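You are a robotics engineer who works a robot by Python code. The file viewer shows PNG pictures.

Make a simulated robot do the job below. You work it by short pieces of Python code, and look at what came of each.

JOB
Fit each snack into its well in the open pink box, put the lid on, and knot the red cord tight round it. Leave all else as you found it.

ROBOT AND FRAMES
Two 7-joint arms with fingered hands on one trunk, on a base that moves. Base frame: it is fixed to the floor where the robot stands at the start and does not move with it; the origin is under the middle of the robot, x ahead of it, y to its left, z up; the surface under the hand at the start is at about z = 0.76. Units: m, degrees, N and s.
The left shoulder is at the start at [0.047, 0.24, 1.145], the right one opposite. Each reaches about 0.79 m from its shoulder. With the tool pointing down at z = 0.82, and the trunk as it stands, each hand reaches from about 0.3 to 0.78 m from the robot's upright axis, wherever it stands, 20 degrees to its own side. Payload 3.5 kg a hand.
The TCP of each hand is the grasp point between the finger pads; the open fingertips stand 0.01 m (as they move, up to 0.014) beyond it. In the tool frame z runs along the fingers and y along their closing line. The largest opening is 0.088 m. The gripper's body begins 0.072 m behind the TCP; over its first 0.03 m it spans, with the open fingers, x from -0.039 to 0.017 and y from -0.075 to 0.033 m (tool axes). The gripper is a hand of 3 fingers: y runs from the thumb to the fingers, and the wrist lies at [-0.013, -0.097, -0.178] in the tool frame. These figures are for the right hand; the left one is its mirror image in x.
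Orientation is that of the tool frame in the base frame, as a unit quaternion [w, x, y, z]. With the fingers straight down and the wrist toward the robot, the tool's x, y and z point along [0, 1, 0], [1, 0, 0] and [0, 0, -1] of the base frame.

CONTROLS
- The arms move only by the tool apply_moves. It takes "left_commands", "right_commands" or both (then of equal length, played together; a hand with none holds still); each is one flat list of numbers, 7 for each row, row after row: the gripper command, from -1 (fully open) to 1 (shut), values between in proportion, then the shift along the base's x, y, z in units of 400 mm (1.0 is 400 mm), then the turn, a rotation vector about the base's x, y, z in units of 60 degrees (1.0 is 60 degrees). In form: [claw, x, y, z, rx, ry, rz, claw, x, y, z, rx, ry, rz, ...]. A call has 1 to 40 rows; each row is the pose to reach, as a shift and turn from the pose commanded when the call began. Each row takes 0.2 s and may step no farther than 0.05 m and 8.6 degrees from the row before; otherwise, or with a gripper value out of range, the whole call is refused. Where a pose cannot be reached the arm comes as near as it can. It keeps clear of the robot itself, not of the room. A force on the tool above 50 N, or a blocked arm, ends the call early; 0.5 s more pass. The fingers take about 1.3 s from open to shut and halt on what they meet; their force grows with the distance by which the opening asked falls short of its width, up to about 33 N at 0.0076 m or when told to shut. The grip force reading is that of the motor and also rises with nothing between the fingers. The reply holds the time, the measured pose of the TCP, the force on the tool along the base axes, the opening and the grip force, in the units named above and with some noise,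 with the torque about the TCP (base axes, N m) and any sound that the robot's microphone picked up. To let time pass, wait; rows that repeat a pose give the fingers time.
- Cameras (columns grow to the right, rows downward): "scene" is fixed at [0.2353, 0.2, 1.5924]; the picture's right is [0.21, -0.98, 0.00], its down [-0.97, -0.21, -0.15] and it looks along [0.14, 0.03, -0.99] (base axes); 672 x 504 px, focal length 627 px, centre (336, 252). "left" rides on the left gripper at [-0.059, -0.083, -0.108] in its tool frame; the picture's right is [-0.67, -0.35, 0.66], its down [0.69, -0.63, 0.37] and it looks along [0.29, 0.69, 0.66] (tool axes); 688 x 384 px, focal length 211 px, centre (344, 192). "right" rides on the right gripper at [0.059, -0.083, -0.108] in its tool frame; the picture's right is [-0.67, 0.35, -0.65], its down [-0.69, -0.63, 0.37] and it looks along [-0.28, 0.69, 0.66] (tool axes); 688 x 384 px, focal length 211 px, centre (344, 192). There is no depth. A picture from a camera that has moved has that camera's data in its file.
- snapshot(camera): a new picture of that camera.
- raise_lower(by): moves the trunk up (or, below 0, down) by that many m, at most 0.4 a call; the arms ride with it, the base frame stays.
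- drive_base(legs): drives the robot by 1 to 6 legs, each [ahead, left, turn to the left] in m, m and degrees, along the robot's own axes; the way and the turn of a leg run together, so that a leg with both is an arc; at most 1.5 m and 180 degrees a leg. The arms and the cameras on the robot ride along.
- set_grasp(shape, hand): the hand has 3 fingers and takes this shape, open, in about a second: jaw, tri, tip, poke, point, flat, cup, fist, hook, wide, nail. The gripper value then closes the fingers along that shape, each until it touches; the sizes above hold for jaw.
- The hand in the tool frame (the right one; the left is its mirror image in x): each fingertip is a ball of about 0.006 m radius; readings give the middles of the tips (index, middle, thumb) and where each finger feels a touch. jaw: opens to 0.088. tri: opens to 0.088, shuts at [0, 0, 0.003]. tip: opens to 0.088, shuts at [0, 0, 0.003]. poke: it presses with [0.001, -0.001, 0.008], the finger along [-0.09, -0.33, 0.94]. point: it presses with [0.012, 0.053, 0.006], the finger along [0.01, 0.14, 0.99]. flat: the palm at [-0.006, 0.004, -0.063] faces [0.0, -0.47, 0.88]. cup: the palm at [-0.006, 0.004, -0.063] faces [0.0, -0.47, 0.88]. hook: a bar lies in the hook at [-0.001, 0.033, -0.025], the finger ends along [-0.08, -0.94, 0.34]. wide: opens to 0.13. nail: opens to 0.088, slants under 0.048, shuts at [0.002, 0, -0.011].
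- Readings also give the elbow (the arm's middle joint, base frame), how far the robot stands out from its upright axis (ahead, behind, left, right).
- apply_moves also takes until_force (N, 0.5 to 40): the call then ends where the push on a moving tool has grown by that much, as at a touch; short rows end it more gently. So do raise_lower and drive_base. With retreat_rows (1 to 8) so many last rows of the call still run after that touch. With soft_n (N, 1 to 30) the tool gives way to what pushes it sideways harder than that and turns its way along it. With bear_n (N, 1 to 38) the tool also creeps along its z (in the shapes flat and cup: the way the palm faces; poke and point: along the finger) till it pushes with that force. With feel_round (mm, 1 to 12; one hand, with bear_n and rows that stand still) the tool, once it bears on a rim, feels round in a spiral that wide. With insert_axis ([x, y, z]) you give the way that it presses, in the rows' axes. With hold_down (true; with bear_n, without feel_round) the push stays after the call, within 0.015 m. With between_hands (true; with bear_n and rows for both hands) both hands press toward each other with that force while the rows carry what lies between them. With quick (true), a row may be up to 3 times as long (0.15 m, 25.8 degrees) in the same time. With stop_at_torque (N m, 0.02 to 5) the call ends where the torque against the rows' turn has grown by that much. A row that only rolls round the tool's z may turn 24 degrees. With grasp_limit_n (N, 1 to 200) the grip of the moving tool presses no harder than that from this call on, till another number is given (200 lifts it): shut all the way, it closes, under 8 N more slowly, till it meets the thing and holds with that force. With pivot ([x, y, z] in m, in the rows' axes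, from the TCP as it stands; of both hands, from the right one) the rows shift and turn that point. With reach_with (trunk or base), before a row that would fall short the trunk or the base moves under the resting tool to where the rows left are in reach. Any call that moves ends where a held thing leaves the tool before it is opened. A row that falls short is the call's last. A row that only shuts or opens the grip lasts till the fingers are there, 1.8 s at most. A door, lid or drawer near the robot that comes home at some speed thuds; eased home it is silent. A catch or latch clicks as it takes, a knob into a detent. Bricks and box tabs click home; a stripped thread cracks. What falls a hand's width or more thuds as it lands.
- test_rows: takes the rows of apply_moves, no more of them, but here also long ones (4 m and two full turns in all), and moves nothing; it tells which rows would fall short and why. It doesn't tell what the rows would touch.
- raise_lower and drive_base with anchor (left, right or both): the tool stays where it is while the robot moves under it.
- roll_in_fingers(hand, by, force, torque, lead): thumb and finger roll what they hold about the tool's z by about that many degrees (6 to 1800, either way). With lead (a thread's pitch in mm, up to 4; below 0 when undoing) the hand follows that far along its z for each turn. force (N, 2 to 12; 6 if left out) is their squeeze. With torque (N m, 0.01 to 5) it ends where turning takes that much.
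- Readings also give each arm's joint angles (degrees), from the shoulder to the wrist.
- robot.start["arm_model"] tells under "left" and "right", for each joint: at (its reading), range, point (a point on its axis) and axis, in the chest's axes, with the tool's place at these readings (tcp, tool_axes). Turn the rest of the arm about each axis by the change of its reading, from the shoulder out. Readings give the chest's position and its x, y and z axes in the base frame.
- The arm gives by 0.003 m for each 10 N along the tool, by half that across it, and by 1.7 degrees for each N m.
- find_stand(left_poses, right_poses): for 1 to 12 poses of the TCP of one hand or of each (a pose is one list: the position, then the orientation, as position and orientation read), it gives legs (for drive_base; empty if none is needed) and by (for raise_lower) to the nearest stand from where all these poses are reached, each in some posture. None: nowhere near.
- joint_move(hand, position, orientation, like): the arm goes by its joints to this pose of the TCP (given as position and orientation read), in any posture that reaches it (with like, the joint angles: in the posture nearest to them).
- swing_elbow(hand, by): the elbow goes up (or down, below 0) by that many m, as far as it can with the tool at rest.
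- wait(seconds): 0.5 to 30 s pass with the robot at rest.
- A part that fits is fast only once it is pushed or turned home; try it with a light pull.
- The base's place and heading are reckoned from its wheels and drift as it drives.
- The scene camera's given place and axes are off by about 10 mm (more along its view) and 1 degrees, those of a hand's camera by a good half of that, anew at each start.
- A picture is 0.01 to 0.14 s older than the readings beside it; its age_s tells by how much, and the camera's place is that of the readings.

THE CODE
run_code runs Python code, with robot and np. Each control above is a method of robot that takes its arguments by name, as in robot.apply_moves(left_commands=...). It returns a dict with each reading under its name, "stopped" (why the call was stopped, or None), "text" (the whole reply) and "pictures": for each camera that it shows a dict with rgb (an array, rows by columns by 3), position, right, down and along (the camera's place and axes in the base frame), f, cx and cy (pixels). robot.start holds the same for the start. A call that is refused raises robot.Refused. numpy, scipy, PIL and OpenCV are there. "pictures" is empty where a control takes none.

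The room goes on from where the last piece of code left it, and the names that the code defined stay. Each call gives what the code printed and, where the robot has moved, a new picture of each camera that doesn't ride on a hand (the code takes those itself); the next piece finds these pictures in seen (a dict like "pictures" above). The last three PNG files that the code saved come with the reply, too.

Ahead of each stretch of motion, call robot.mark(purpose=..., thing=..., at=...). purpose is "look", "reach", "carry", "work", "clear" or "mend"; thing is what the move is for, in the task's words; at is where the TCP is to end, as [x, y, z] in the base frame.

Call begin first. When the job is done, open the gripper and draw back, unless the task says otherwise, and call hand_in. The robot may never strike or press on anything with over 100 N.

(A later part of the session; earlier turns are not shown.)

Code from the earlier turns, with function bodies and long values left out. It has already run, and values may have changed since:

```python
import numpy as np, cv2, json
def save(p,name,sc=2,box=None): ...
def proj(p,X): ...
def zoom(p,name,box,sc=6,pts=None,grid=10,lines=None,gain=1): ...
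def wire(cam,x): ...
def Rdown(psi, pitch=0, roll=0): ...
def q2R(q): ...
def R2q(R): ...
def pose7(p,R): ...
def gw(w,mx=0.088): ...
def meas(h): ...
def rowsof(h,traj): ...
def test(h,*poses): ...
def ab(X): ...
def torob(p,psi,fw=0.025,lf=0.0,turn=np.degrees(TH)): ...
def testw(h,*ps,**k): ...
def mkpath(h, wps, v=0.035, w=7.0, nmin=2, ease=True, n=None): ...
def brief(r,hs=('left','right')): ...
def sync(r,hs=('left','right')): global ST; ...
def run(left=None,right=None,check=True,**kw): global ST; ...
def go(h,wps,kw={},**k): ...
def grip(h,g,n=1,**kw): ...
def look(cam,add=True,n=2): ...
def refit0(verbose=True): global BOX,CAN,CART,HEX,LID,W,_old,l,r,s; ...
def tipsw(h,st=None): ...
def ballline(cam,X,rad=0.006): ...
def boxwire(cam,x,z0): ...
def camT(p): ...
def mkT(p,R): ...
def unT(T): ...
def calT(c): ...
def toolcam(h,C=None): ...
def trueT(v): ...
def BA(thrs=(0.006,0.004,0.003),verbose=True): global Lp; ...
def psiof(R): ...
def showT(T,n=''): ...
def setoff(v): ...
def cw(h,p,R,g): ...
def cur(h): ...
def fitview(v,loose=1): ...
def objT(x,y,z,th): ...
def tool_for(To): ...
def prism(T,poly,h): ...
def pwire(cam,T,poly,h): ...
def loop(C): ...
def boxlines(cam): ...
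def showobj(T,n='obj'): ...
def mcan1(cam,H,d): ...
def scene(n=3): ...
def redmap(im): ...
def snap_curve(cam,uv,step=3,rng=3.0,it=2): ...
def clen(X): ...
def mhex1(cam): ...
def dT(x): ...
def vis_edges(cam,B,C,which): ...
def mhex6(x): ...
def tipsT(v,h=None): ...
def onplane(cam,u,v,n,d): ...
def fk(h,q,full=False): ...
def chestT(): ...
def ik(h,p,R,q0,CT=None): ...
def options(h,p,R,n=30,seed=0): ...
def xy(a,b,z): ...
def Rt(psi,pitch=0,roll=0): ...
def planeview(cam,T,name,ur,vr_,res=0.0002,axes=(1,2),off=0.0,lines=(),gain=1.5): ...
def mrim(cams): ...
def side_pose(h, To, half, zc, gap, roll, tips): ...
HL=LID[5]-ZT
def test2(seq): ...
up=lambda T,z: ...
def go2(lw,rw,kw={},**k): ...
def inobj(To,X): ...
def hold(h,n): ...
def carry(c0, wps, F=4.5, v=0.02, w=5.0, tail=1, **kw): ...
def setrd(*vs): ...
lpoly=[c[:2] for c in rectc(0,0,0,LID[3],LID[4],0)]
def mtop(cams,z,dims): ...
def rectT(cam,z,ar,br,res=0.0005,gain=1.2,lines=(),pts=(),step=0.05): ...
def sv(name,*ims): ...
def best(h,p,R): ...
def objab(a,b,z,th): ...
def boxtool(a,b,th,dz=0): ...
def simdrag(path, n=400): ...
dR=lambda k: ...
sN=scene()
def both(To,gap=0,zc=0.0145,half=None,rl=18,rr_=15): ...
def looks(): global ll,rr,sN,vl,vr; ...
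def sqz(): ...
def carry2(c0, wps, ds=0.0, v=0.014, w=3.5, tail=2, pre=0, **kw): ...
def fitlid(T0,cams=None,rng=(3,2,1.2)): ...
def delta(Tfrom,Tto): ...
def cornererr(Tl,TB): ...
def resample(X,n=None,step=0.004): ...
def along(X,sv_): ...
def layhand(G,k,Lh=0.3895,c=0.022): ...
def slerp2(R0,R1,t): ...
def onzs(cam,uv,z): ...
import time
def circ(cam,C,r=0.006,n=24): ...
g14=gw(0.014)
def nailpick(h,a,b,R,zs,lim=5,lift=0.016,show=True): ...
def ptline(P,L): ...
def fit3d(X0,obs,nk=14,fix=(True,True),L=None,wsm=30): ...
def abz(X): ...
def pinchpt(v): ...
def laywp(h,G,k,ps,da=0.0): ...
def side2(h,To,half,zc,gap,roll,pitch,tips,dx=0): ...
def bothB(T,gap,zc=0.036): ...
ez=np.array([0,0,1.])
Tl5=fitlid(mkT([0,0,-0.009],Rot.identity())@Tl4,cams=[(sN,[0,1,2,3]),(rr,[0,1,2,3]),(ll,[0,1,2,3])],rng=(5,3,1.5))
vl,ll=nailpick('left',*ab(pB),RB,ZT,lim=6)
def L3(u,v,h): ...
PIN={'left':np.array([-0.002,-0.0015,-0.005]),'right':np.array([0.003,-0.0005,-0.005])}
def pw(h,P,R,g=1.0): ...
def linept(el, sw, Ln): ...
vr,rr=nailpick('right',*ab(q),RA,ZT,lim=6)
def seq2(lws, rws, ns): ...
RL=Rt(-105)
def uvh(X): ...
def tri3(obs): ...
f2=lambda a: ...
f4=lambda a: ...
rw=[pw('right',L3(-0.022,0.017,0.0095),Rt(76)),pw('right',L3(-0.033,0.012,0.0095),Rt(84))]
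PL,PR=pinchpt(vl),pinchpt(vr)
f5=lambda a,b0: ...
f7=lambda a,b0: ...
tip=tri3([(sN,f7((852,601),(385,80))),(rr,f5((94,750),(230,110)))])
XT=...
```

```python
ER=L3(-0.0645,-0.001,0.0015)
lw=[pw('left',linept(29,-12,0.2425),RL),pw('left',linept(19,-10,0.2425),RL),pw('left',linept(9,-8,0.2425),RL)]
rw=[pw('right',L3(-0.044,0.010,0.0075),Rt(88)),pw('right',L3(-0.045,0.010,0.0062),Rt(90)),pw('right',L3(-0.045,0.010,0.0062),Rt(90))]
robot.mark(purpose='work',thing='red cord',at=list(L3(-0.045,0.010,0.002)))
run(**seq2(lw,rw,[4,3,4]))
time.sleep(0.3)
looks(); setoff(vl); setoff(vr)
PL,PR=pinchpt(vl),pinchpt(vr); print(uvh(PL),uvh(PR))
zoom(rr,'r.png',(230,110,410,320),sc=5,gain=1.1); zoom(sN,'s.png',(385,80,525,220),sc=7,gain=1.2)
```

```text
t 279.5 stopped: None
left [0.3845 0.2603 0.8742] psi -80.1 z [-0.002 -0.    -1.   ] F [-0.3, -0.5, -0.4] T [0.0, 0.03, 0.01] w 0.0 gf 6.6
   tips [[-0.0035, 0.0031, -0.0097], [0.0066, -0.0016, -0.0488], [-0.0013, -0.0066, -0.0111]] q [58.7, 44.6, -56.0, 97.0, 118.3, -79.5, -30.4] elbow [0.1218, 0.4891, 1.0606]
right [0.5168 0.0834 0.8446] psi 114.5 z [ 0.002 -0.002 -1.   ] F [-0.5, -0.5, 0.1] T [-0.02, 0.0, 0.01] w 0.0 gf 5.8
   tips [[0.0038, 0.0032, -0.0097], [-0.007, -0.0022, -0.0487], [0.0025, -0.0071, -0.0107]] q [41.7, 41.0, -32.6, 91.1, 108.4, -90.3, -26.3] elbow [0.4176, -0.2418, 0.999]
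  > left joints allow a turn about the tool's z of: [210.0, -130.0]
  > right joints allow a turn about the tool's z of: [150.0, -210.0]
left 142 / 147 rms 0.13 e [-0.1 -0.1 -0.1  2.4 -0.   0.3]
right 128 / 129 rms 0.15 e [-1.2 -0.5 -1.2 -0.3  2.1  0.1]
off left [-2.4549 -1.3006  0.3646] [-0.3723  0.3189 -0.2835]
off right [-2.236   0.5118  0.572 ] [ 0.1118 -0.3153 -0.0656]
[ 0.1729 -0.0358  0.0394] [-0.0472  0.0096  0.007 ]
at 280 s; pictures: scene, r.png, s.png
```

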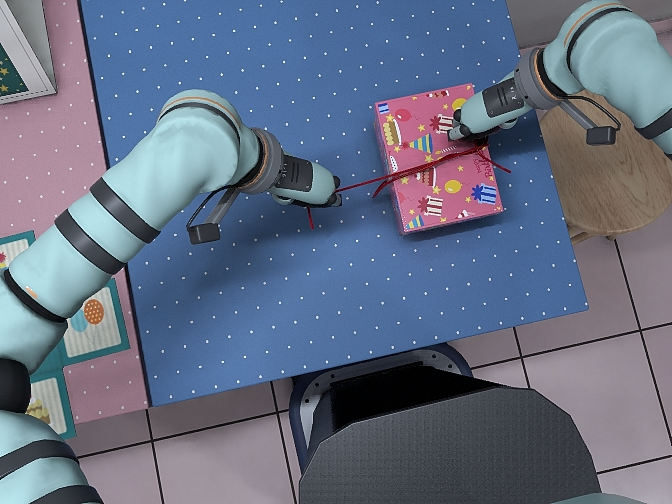

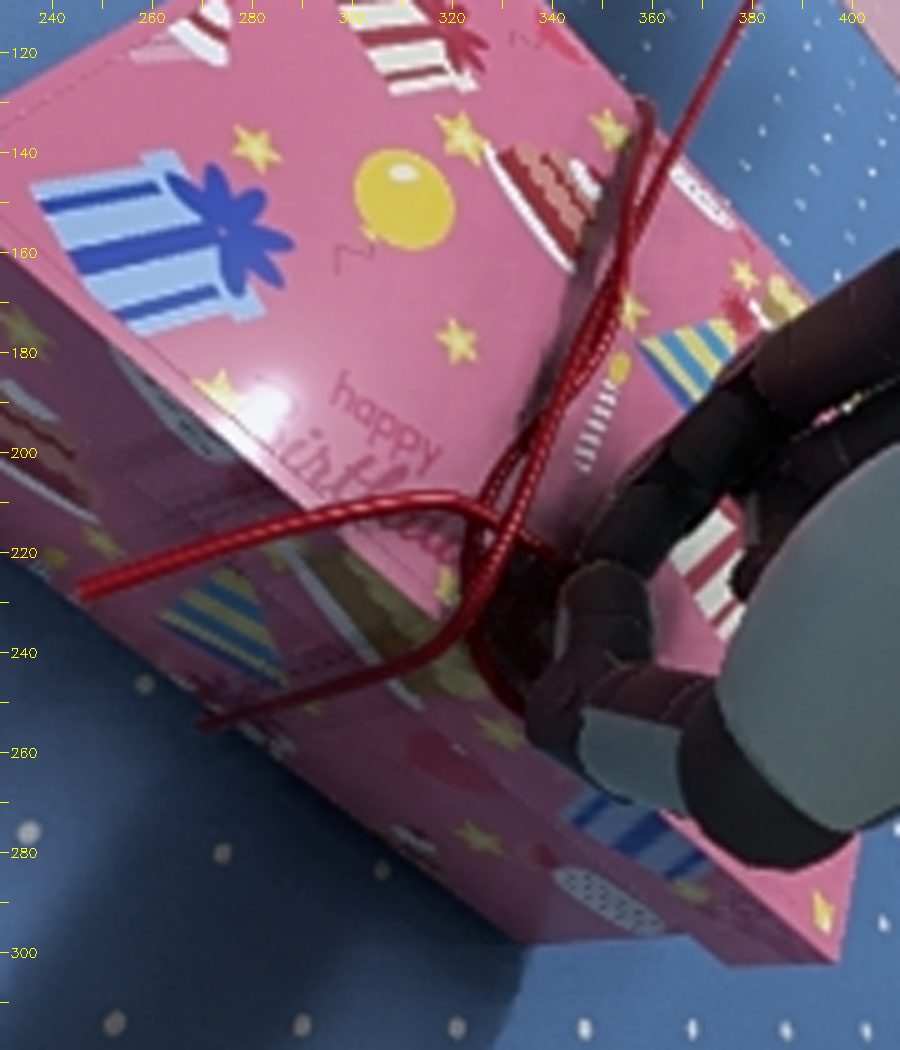

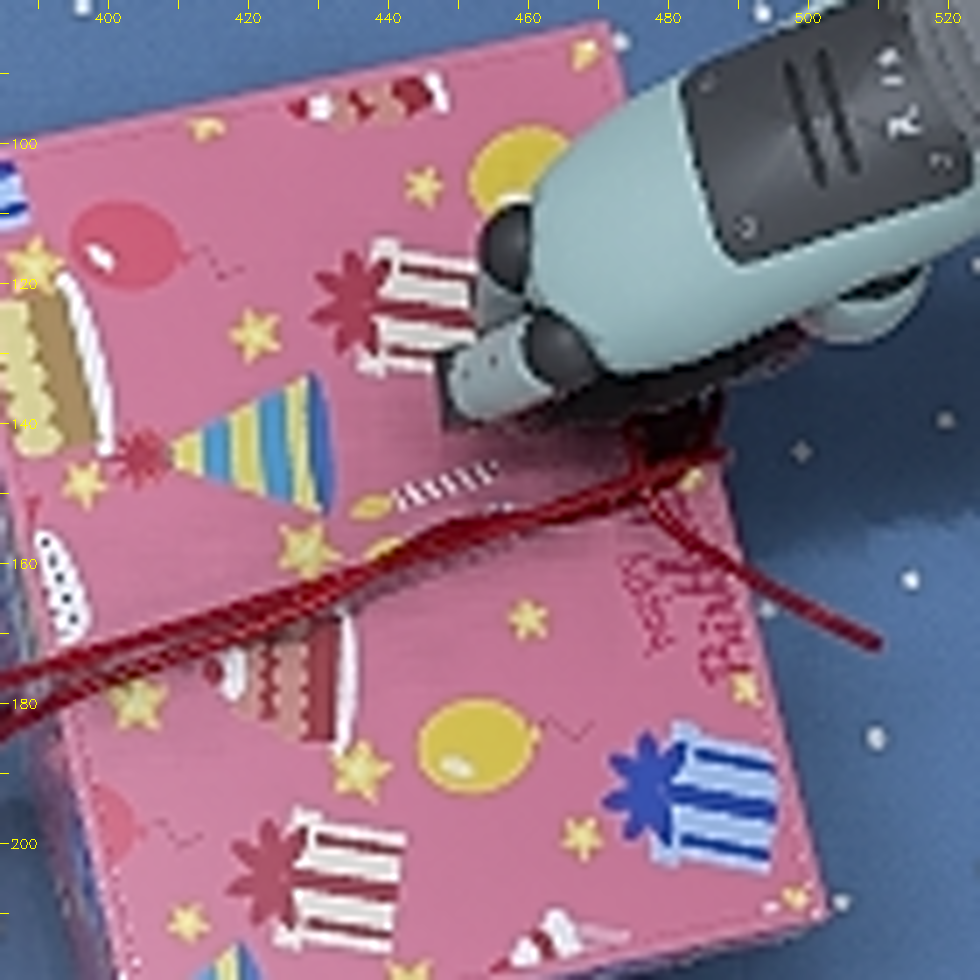

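```python
robot.mark(purpose='reach',thing='red cord',at=list(L3(-0.073,-0.032,-0.005)))
grip('right',g14,n=1)
p,R=cur('right')
rw=[cw('right',p+ez*0.02,R,g14),pw('right',L3(-0.06,-0.008,0.04),Rt(55),g14),pw('right',L3(-0.078,-0.032,0.028),Rt(-30),g14)]
go('right',rw,v=0.012,w=8)
time.sleep(0.3)
looks(); setoff(vl); setoff(vr)
PL,PR=pinchpt(vl),pinchpt(vr); print(uvh(PL),uvh(PR))
zoom(rr,'r.png',(230,110,410,320),sc=5,gain=1.1); zoom(sN,'s.png',(385,80,525,220),sc=7,gain=1.2); save(ll,'l.png')
```

```text
t 280.5 stopped: None
right [0.5168 0.0834 0.8445] psi 114.5 z [ 0.002 -0.002 -1.   ] F [0.5, 0.3, 0.4] T [0.02, -0.01, -0.01] w 0.0126 gf 0.0
   tips [[0.0023, 0.0132, -0.0101], [-0.007, -0.0046, -0.0405], [0.0023, -0.0142, -0.0106]] q [41.7, 41.0, -32.6, 91.1, 108.4, -90.3, -26.3] elbow [0.4176, -0.2418, 0.999]
  > left_mean force: [-0.14, -0.27, 0.19]
  > right_mean force: [0.12, -0.03, 0.14]
  > right joints allow a turn about the tool's z of: [150.0, -210.0]
t 284.8 stopped: None
right [0.4898 0.0333 0.8637] psi -5.3 z [-0.012 -0.005 -1.   ] F [0.1, 0.5, -0.2] T [0.04, 0.02, 0.0] w 0.0132 gf 0.0
   tips [[0.0023, 0.0132, -0.0101], [-0.007, -0.0046, -0.0405], [0.0023, -0.0142, -0.0106]] q [23.5, 20.4, -27.2, 123.4, 51.1, -146.2, 119.5] elbow [0.3094, -0.2078, 0.9039]
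  > right joints allow a turn about the tool's z of: [30.0, -340.0]
left 140 / 143 rms 0.12 e [ 0.2 -0.1  0.1  2.4  0.2  0.4]
right 76 / 79 rms 0.09 e [ 0.1  0.4  0.8 -2.9  0.6  1.2]
off left [-2.4615 -1.0429  0.2431] [-0.3457  0.2792 -0.2587]
off right [-1.3391  1.6336 -0.4393] [-0.2244  0.1682  0.0039]
[ 0.1731 -0.0357  0.0393] [-0.0779 -0.031   0.0273]
at 285 s; pictures: scene, r.png, s.png, l.png
```

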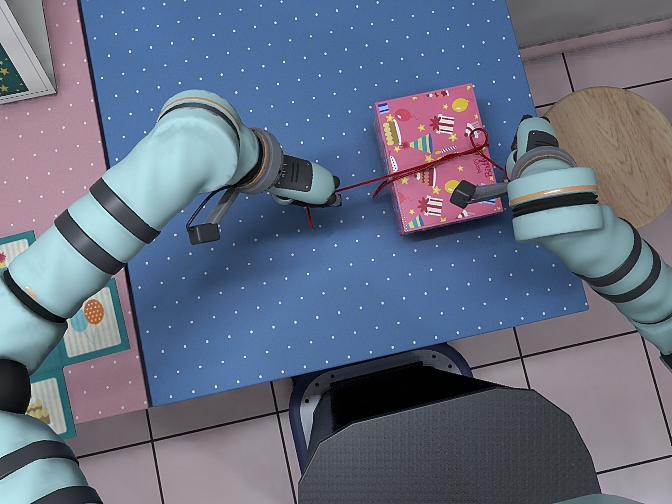

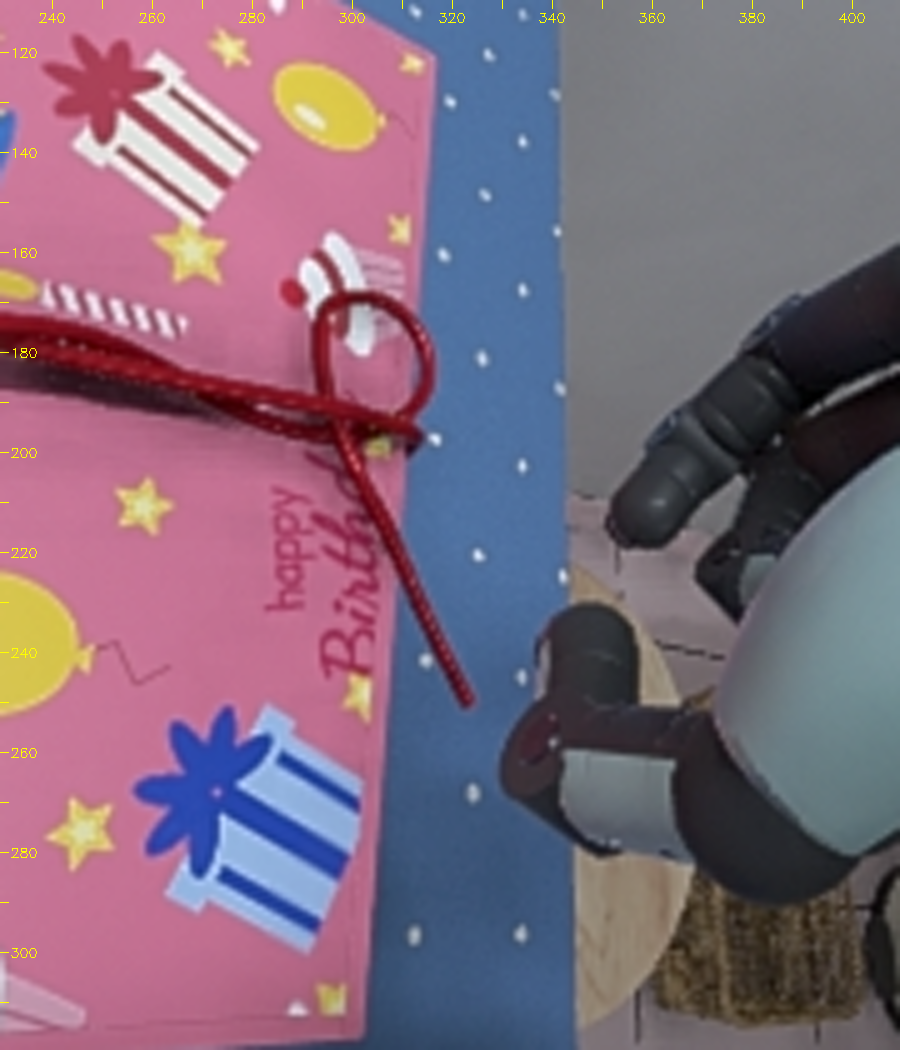

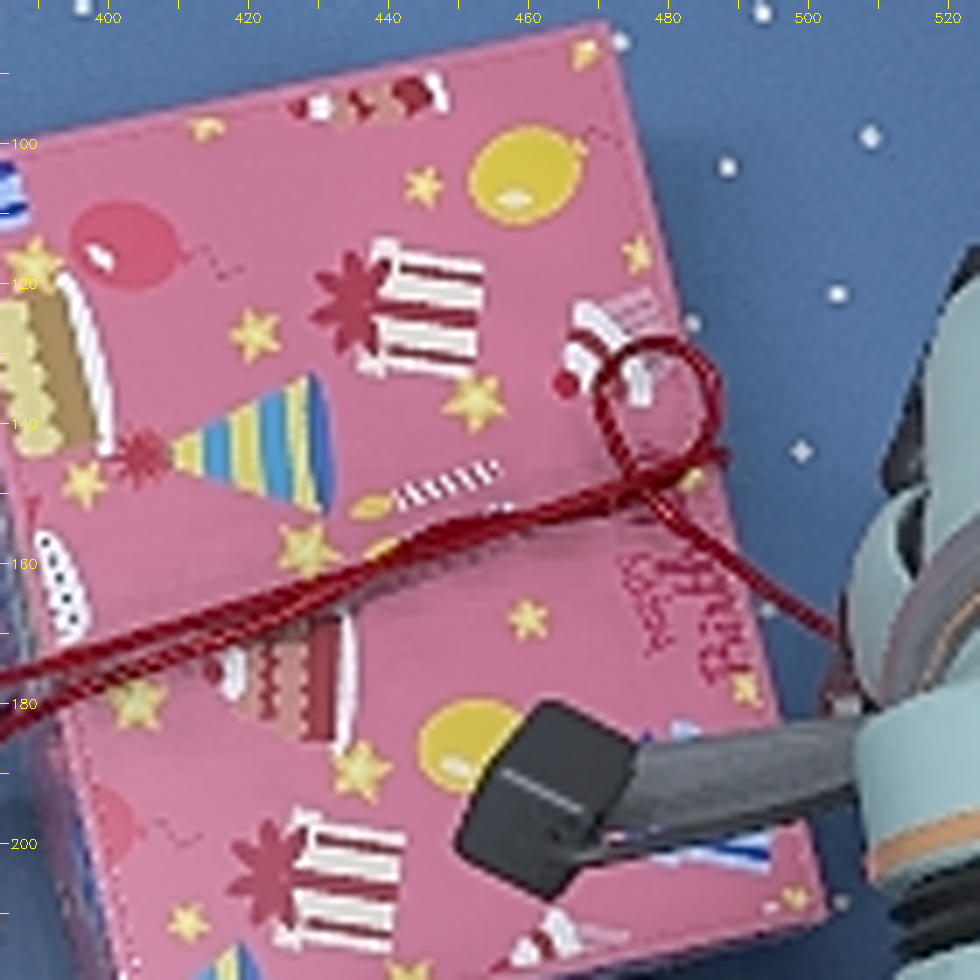

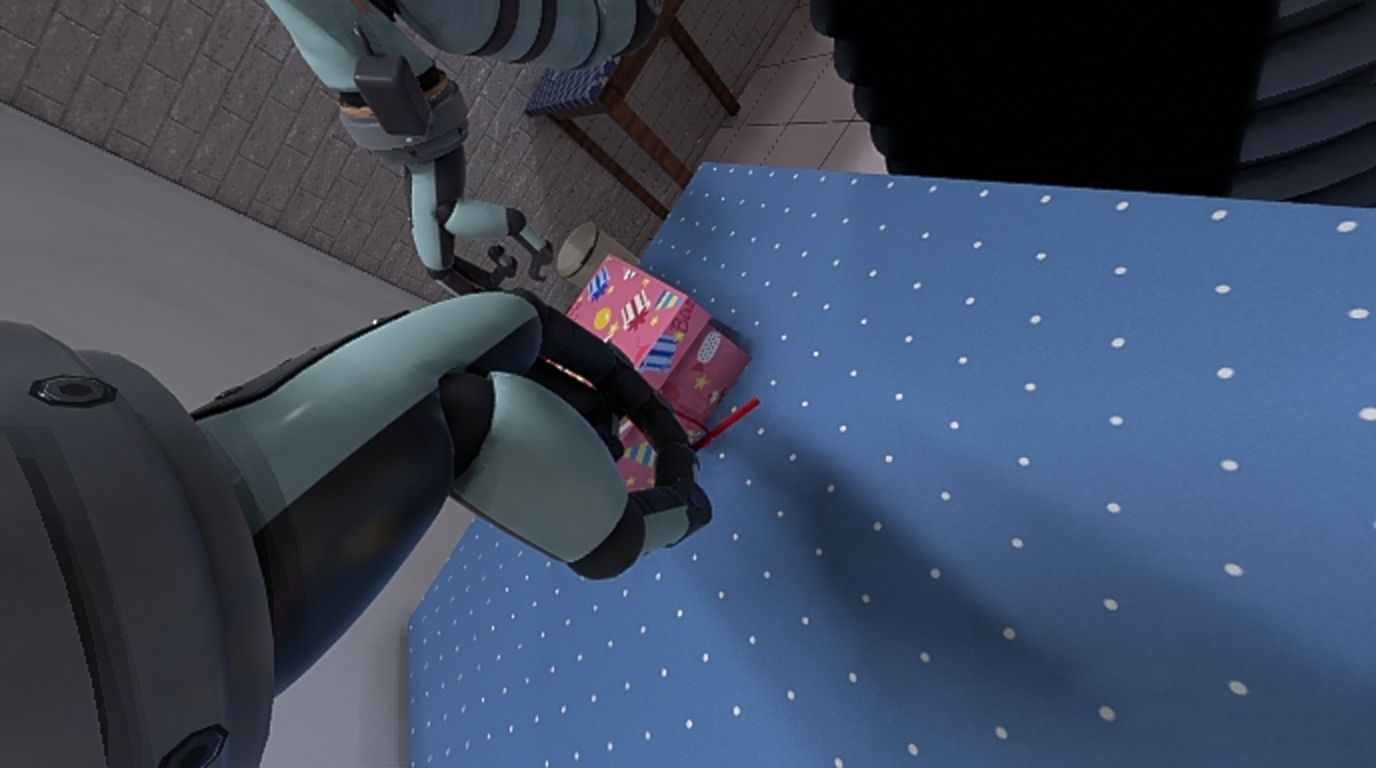

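```python
tip=tri3([(sN,f7((881,646),(385,80))),(rr,f5((469,707),(230,110)))])
X0=np.linspace(L3(-0.05,-0.008,0.006),tip,10)
XT=fit3d(X0,[(sN,f7([(660,508),(700,540),(740,570),(790,604),(835,633)],(385,80))),(rr,f5([(348,452),(372,505),(400,562),(435,637),(466,702)],(230,110)))],nk=4,fix=(False,False),wsm=10)
print(uvh(XT[::14]).round(4),uvh(XT[-1]))
Tl6=fitlid(Tl5,cams=[(sN,[0,1,2,3]),(rr,[0,1,2,3])],rng=(3,2,1.2)); B_,C_=prism(Tl6,lpoly,HL); print(uvh(np.array(C_)).round(4))
print(uvh(np.array(tipsT(vr))).round(4))
zoom(rr,'r.png',(270,150,370,290),sc=7,gain=1.1,lines=[proj(rr,XT)])
```

```text
res [0.4, 0.6] [-0.0902 -0.0391 -0.0187]
rms [0.01, 0.06] len 0.0509
[[-0.0492 -0.0108  0.0061]
 [-0.0521 -0.0141  0.0052]
 [-0.0551 -0.0173  0.0042]
 [-0.0582 -0.0203  0.003 ]
 [-0.0613 -0.0232  0.0016]
 [-0.0645 -0.0259  0.    ]
 [-0.0678 -0.0285 -0.0017]
 [-0.071  -0.031  -0.0035]
 [-0.0743 -0.0334 -0.0054]
 [-0.0776 -0.0357 -0.0074]
 [-0.0809 -0.0379 -0.0095]
 [-0.0842 -0.04   -0.0117]] [-0.0854 -0.0407 -0.0125]
n 87 med 0.21 rms 0.41
[[-0.0625  0.0837  0.0007]
 [-0.0633 -0.0841 -0.002 ]
 [ 0.0627 -0.0847 -0.0017]
 [ 0.0635  0.0831  0.001 ]]
[[-0.0848 -0.0191  0.032 ]
 [-0.0839 -0.0389  0.0626]
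 [-0.0711 -0.0428  0.0327]]
at 285 s; pictures: r.png
```

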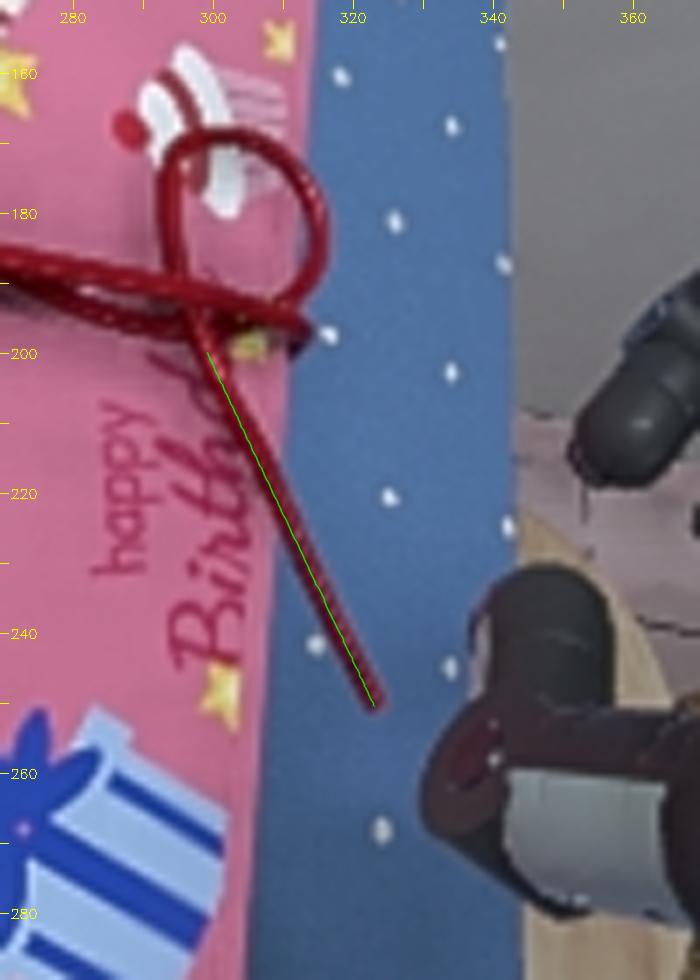

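```python
RP=Rt(-8); Pp=L3(-0.0738,-0.033,-0.007)
robot.mark(purpose='reach',thing='red cord',at=list(Pp-RP.apply(PIN['right'])))
go('right',[pw('right',L3(-0.0755,-0.033,0.012),RP,g14),pw('right',Pp,RP,g14)],v=0.008)
time.sleep(0.3)
looks(); setoff(vr)
tr_=np.array(tipsT(vr)); print(uvh(tr_).round(4),uvh(pinchpt(vr)))
zoom(rr,'r.png',(290,170,400,290),sc=8,gain=1.4,lines=[proj(rr,XT)]); zoom(sN,'s.png',(455,120,535,200),sc=10,gain=1.3)
```

```text
t 286.7 stopped: None
right [0.4888 0.0347 0.8312] psi 16.7 z [ 0.005 -0.006 -1.   ] F [0.3, 0.0, 0.3] T [-0.03, 0.01, 0.01] w 0.0132 gf 0.0
   tips [[0.0023, 0.0132, -0.0101], [-0.0069, -0.0033, -0.0405], [0.0023, -0.0142, -0.0106]] q [24.3, 38.0, -36.9, 123.9, 45.7, -111.7, 97.5] elbow [0.3474, -0.2797, 0.9436]
  > right joints allow a turn about the tool's z of: [60.0, -310.0]
left 142 / 147 rms 0.12 e [ 0.1 -0.2  0.2  2.3  0.1  0.3]
right 50 / 53 rms 0.09 e [ 1.2  0.9  1.  -1.3  2.3  0.6]
off right [-1.4073  1.1617  0.4628] [-0.5527 -0.0048 -0.077 ]
[[-0.0768 -0.0198 -0.001 ]
 [-0.0833 -0.0374  0.0294]
 [-0.0729 -0.0469 -0.0005]] [-0.0749 -0.0334 -0.0058]
at 287 s; pictures: scene, r.png, s.png
```

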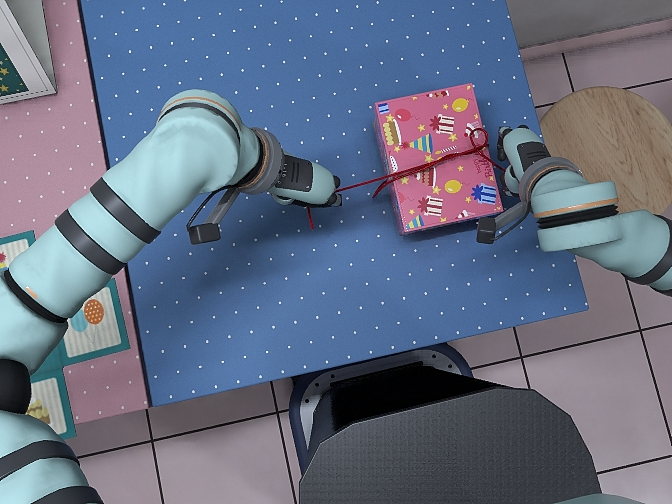

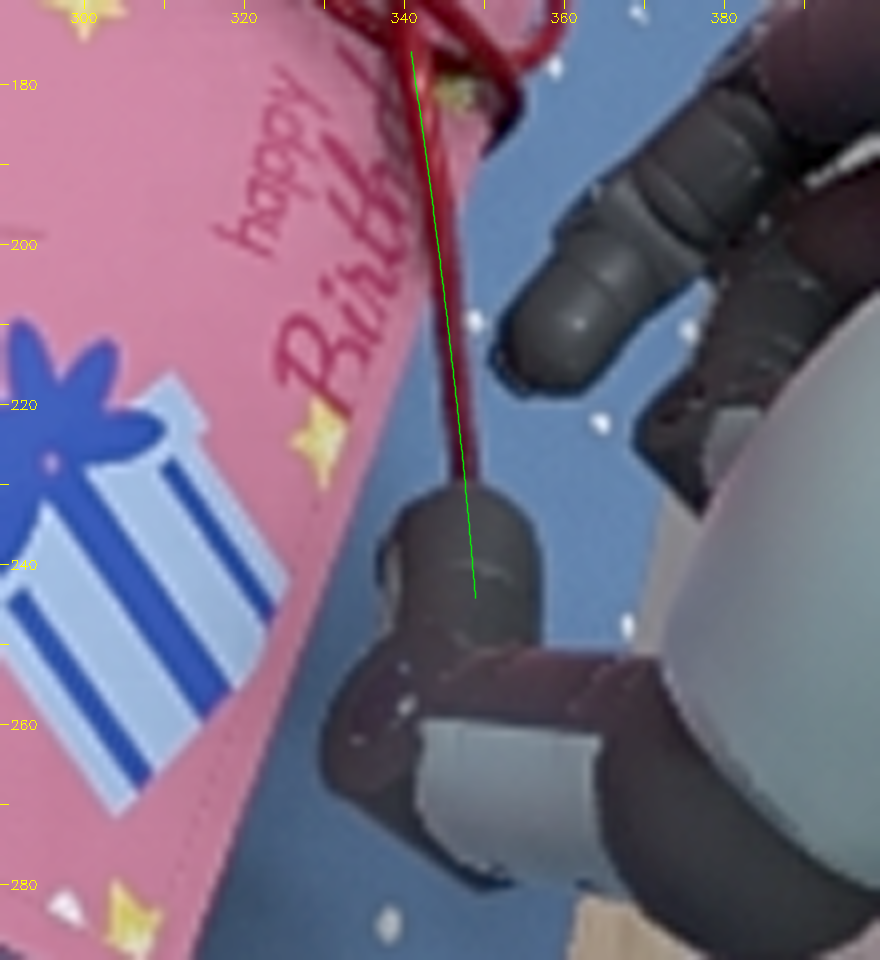

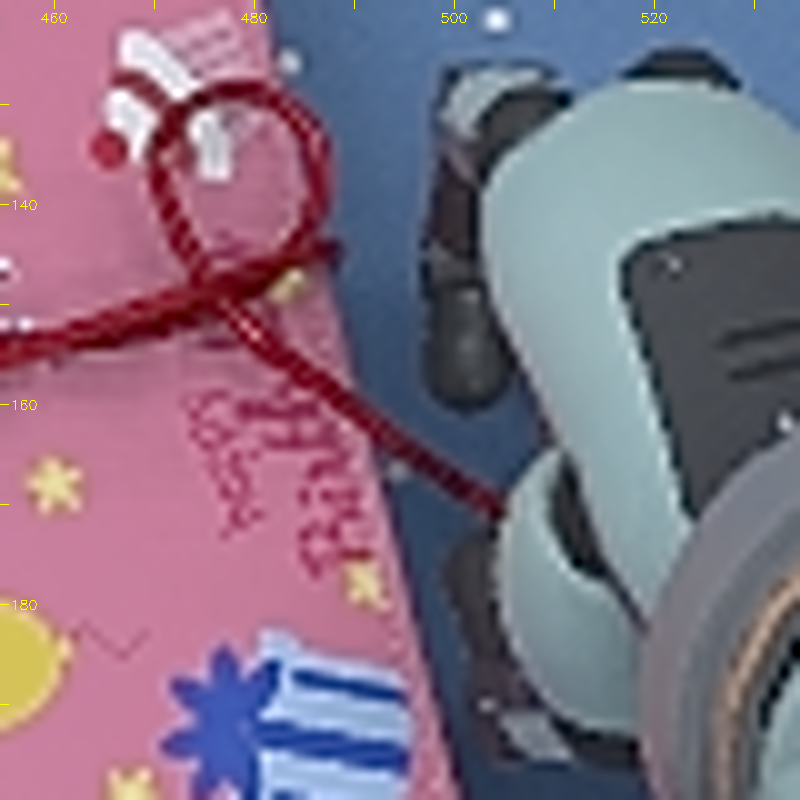

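```python
go('right',[pw('right',L3(-0.0735,-0.033,-0.008),RP,g14)],n=1)
r=grip('right',1.0,n=2,grasp_limit_n=6)
time.sleep(0.3)
vr=look('right',add=False); rr=fitview(vr); zoom(rr,'r0.png',(290,170,400,290),sc=7,gain=1.4)
robot.mark(purpose='work',thing='red cord',at=list(L3(-0.093,-0.04,0.005)))
go('right',[pw('right',L3(-0.08,-0.036,0.0),RP),pw('right',L3(-0.093,-0.04,0.009),RP)],v=0.007)
time.sleep(0.3)
looks(); setoff(vr)
zoom(rr,'r.png',(230,130,400,290),sc=6,gain=1.3); zoom(sN,'s.png',(425,110,545,210),sc=8,gain=1.3)
```

```text
t 287.2 stopped: None
right [0.488  0.0343 0.8294] psi 17.0 z [ 0.001  0.004 -1.   ] F [0.0, 0.0, 0.7] T [-0.02, -0.01, 0.02] w 0.0132 gf 0.1
   tips [[0.0023, 0.0132, -0.0101], [-0.0069, -0.0033, -0.0405], [0.0023, -0.0142, -0.0106]] q [24.2, 38.5, -37.0, 123.8, 45.4, -110.1, 96.8] elbow [0.3446, -0.2827, 0.9429]
  > right joints allow a turn about the tool's z of: [60.0, -310.0]
t 288.7 stopped: None
right [0.4881 0.0342 0.8294] psi 17.0 z [-0.     0.003 -1.   ] F [0.7, 0.0, -1.2] T [0.01, 0.0, -0.02] w 0.0002 gf 5.9
   tips [[0.0042, 0.0042, -0.01], [-0.007, -0.003, -0.0423], [0.0033, -0.0068, -0.0113]] q [24.2, 38.5, -37.0, 123.9, 45.4, -110.1, 96.8] elbow [0.3458, -0.2828, 0.9432]
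  > left_mean force: [-0.04, 0.1, -0.04]
  > right_mean force: [0.1, 0.13, 0.2]
  > right joints allow a turn about the tool's z of: [60.0, -310.0]
right 49 / 52 rms 0.18 e [ 0.   0.5  0.8 -1.7  1.3  0.1]
t 290.5 stopped: None
right [0.4892 0.0149 0.8447] psi 17.0 z [-0.001  0.006 -1.   ] F [0.1, -0.3, 0.5] T [-0.02, 0.0, 0.0] w 0.0002 gf 5.7
   tips [[0.0049, 0.004, -0.0103], [-0.007, -0.0019, -0.0489], [0.0033, -0.0068, -0.0113]] q [22.9, 42.3, -34.0, 127.8, 49.5, -111.4, 97.0] elbow [0.3459, -0.3009, 0.9555]
  > right joints allow a turn about the tool's z of: [60.0, -310.0]
left 140 / 146 rms 0.13 e [ 0.1 -0.1  0.3  2.4  0.1  0.2]
right 67 / 70 rms 0.07 e [ 0.1 -0.4  0.5 -1.4 -0.1  1.3]
off right [-1.1238  0.8279 -0.0036] [-0.3566  0.0218  0.3472]
at 290 s; pictures: scene, r0.png, r.png, s.png
```

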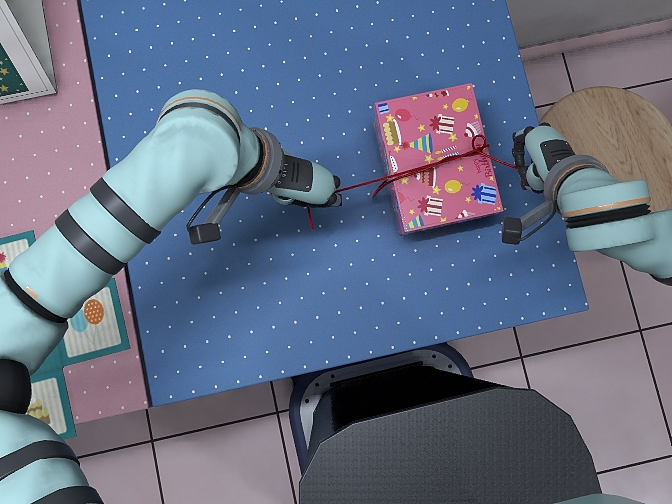

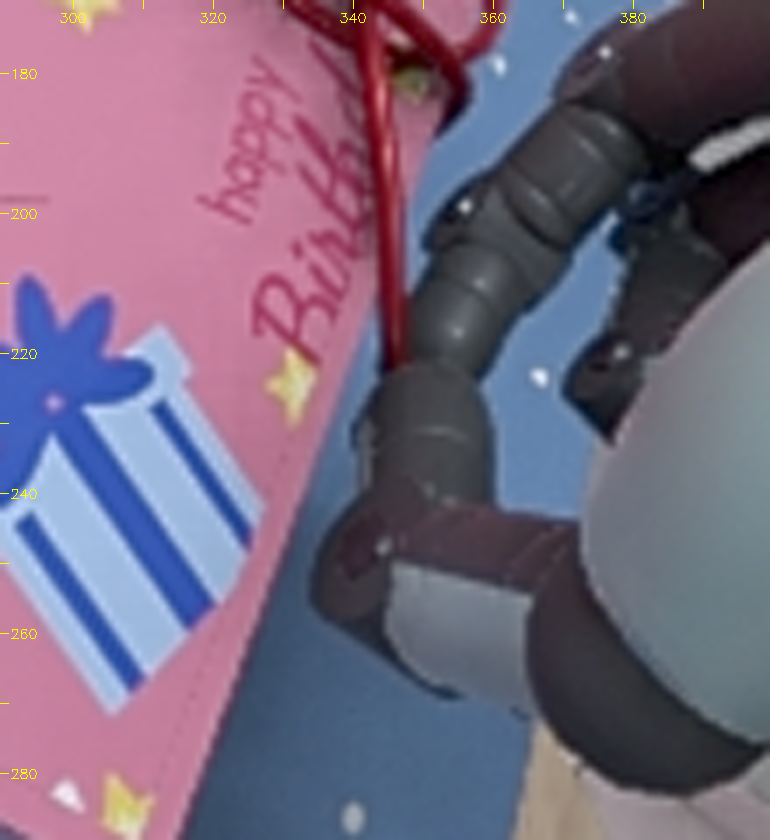

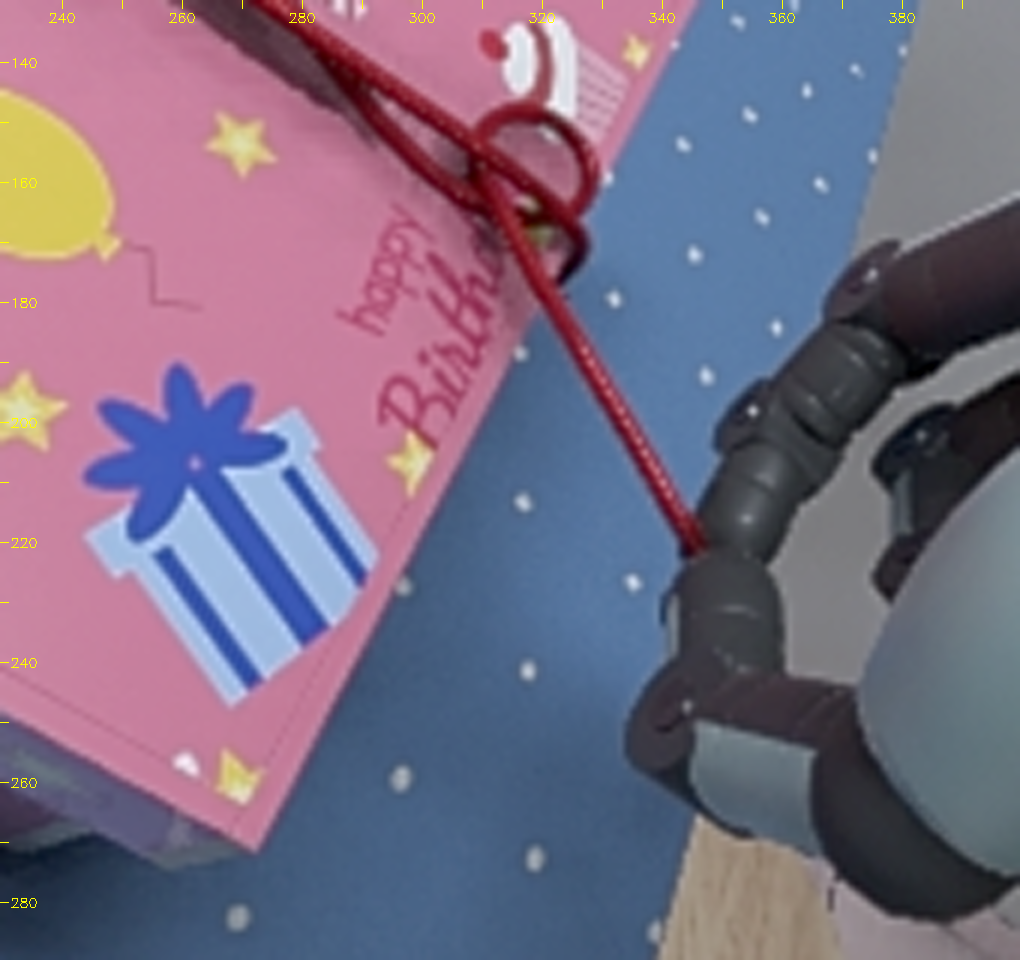

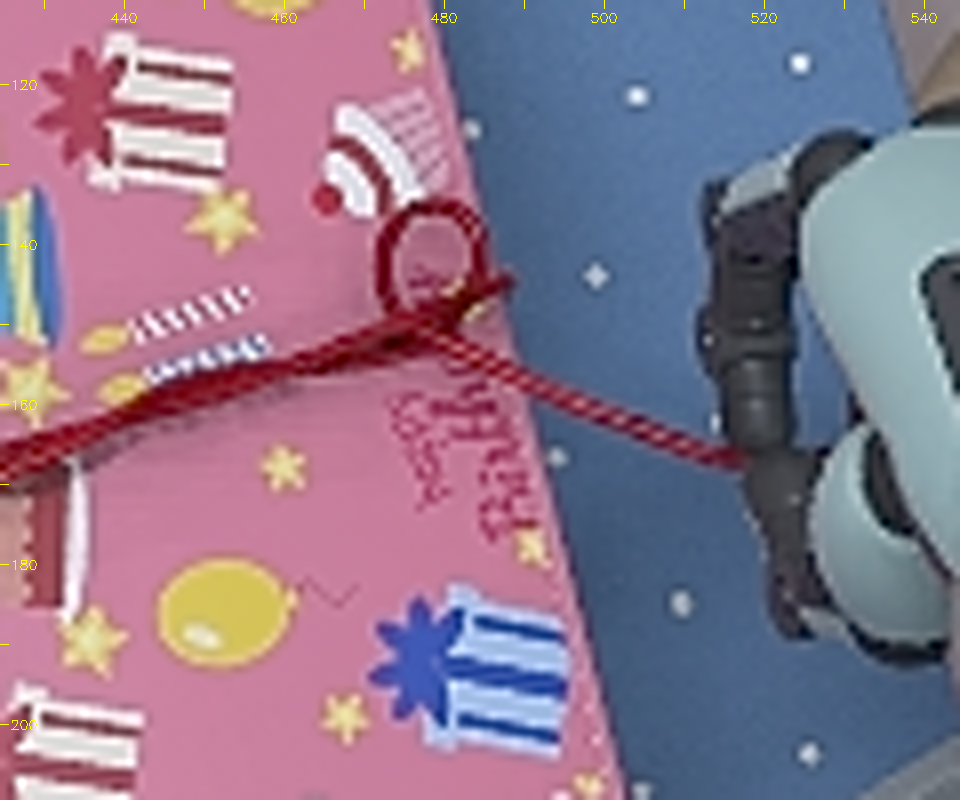

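```python
lw=[pw('left',linept(17,-6,0.240),RL),pw('left',linept(18,-3,0.239),RL)]
rw=[pw('right',L3(-0.125,-0.04,0.035),Rt(-6)),pw('right',L3(-0.165,-0.025,0.05),Rt(-3))]
robot.mark(purpose='work',thing='red cord',at=list(L3(-0.165,-0.025,0.045)))
run(**seq2(lw,rw,[5,5]))
time.sleep(0.3)
looks(); setoff(vl); setoff(vr)
PL,PR=pinchpt(vl),pinchpt(vr); print(uvh(PL),uvh(PR))
zoom(rr,'r.png',(130,60,400,290),sc=4,gain=1.2); zoom(sN,'s.png',(355,90,545,230),sc=6,gain=1.2)
```

```text
t 292.8 stopped: None
left [0.4092 0.2603 0.9111] psi -80.1 z [-0.     0.002 -1.   ] F [0.7, -0.1, 1.1] T [-0.05, 0.03, 0.01] w 0.0 gf 5.7
   tips [[-0.0035, 0.0031, -0.0097], [0.0066, -0.0016, -0.0488], [-0.0013, -0.0066, -0.0111]] q [64.4, 43.3, -55.5, 92.9, 123.2, -83.0, -28.8] elbow [0.1436, 0.4831, 1.0824]
right [ 0.5342 -0.0445  0.8876] psi 21.3 z [ 0.004  0.002 -1.   ] F [0.0, 0.4, 1.2] T [0.02, -0.01, -0.01] w 0.0002 gf 5.6
   tips [[0.0049, 0.004, -0.0103], [-0.007, -0.0019, -0.0489], [0.0033, -0.0068, -0.0113]] q [20.1, 55.4, -21.2, 128.8, 60.9, -100.3, 83.3] elbow [0.356, -0.3588, 0.9995]
  > left joints allow a turn about the tool's z of: [210.0, -130.0]
  > right joints allow a turn about the tool's z of: [40.0, -300.0]
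left 149 / 153 rms 0.12 e [-0.3  0.8  0.1  2.3  0.3  1.8]
right 86 / 90 rms 0.07 e [ 0.1 -0.7  0.6 -1.9 -0.2  0.4]
off left [-2.3936 -0.9695  0.0702] [-0.282   0.2648 -0.2498]
off right [-0.5392  1.2003  0.64  ] [-0.2269 -0.1732  0.0425]
[ 0.1629 -0.0131  0.0756] [-0.1638 -0.0252  0.0514]
at 293 s; pictures: scene, r.png, s.png
```

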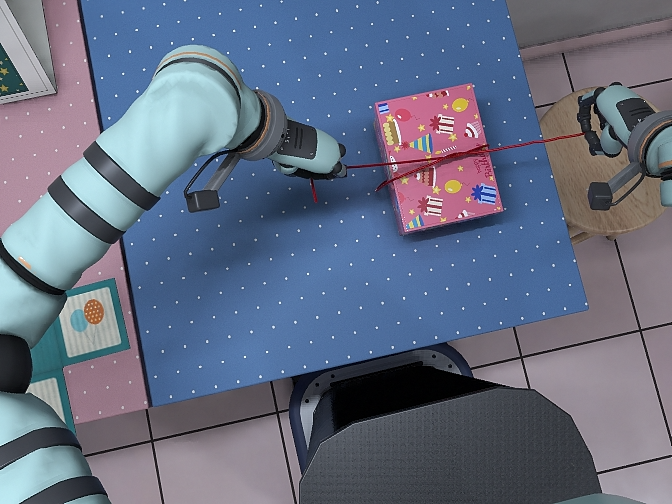

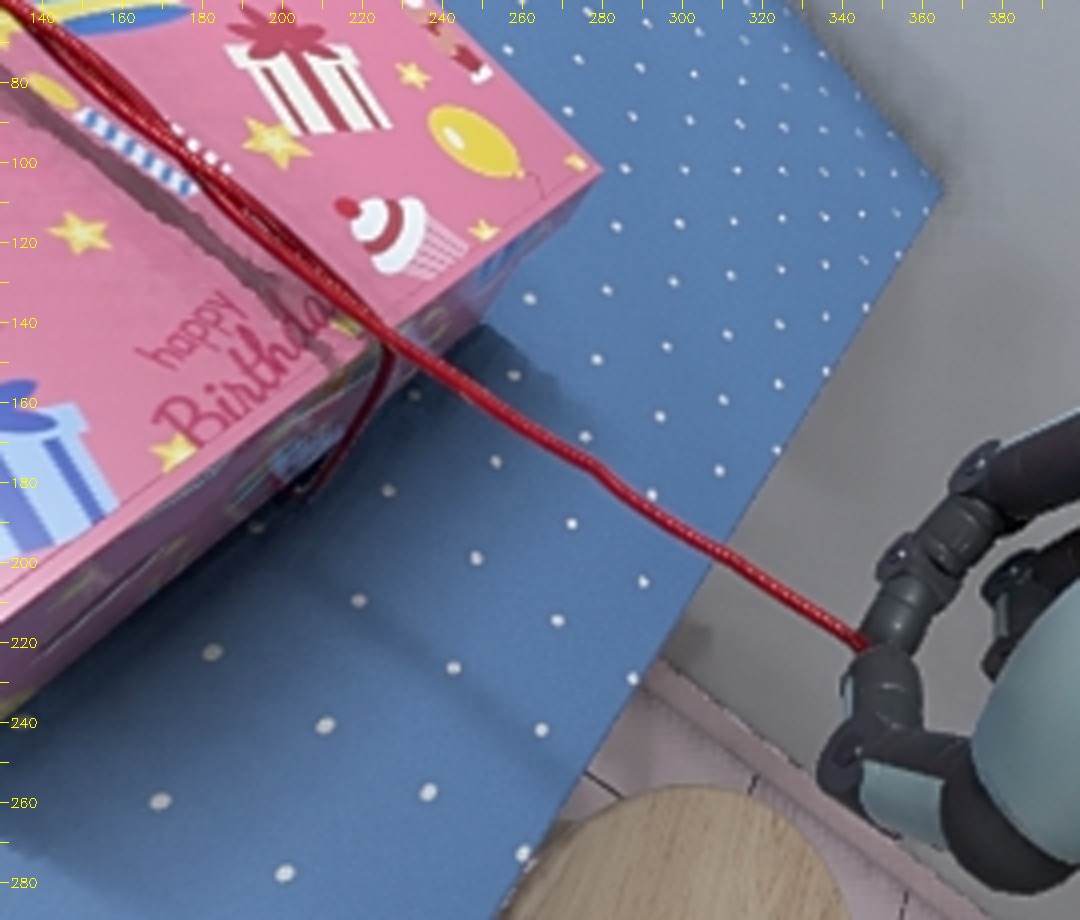

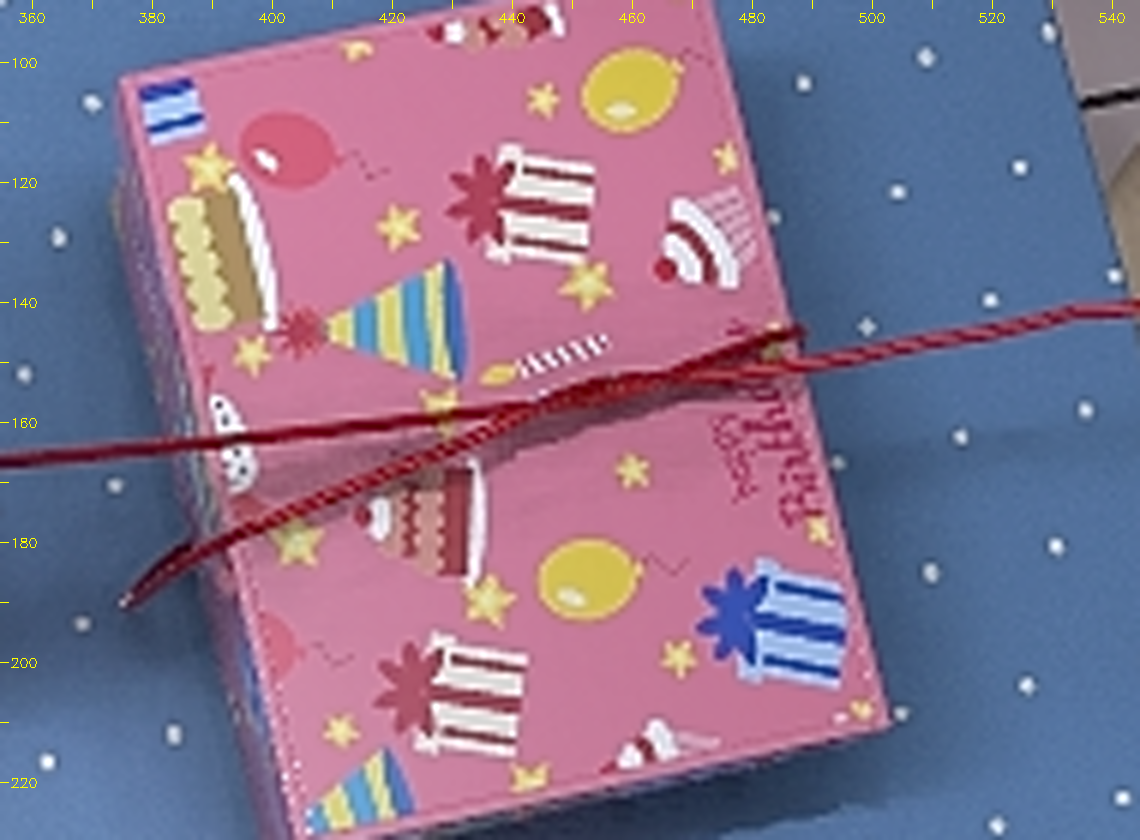

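```python
RL=Rt(-135)
lw=[pw('left',L3(0.168,0.008,0.035),Rt(-122)),pw('left',L3(0.171,0.012,0.008),RL)]
rw=[pw('right',L3(-0.175,0.012,0.025),Rt(3)),pw('right',L3(-0.184,0.016,0.008),Rt(5))]
robot.mark(purpose='work',thing='red cord',at=list(L3(-0.2,0.0,0.002)))
run(**seq2(lw,rw,[5,4]))
time.sleep(0.3)
looks(); setoff(vl); setoff(vr)
PL,PR=pinchpt(vl),pinchpt(vr); print(uvh(PL),uvh(PR))
save(rr,'r.png'); save(ll,'l.png'); zoom(sN,'s.png',(355,90,545,230),sc=6,gain=1.2)
```

```text
t 295.2 stopped: None
left [0.4274 0.2791 0.8452] psi -110.1 z [-0.002  0.002 -1.   ] F [0.1, 0.1, 0.0] T [0.0, -0.01, -0.03] w 0.0 gf 5.5
   tips [[-0.0035, 0.0031, -0.0097], [0.0066, -0.0016, -0.0488], [-0.0013, -0.0066, -0.0111]] q [66.8, 29.0, -58.0, 64.1, 135.9, -106.1, -60.7] elbow [0.1909, 0.4278, 1.0597]
right [ 0.578  -0.0446  0.8435] psi 29.7 z [-0.001 -0.002 -1.   ] F [0.3, 0.2, 1.0] T [-0.05, -0.01, -0.04] w 0.0002 gf 6.1
   tips [[0.0049, 0.004, -0.0103], [-0.007, -0.0019, -0.0489], [0.0033, -0.0068, -0.0113]] q [20.8, 54.3, -22.8, 114.5, 57.4, -81.0, 61.0] elbow [0.3569, -0.3508, 0.9984]
  > left joints allow a turn about the tool's z of: [170.0, -200.0]
  > right joints allow a turn about the tool's z of: [130.0, -280.0]
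left 122 / 125 rms 0.13 e [ 0.3 -0.6 -1.4 -1.  -2.4  1.1]
right 79 / 80 rms 0.10 e [ 0.3  1.1 -1.2 -1.1 -0.4 -0.8]
off left [-2.1697 -0.3352  1.077 ] [-0.2365  0.1437 -0.2207]
off right [-1.2149  1.5048 -0.5014] [-0.3231 -0.0426  0.1557]
[0.1719 0.0123 0.0094] [-0.1824  0.0145  0.0077]
at 295 s; pictures: scene, r.png, l.png, s.png
```

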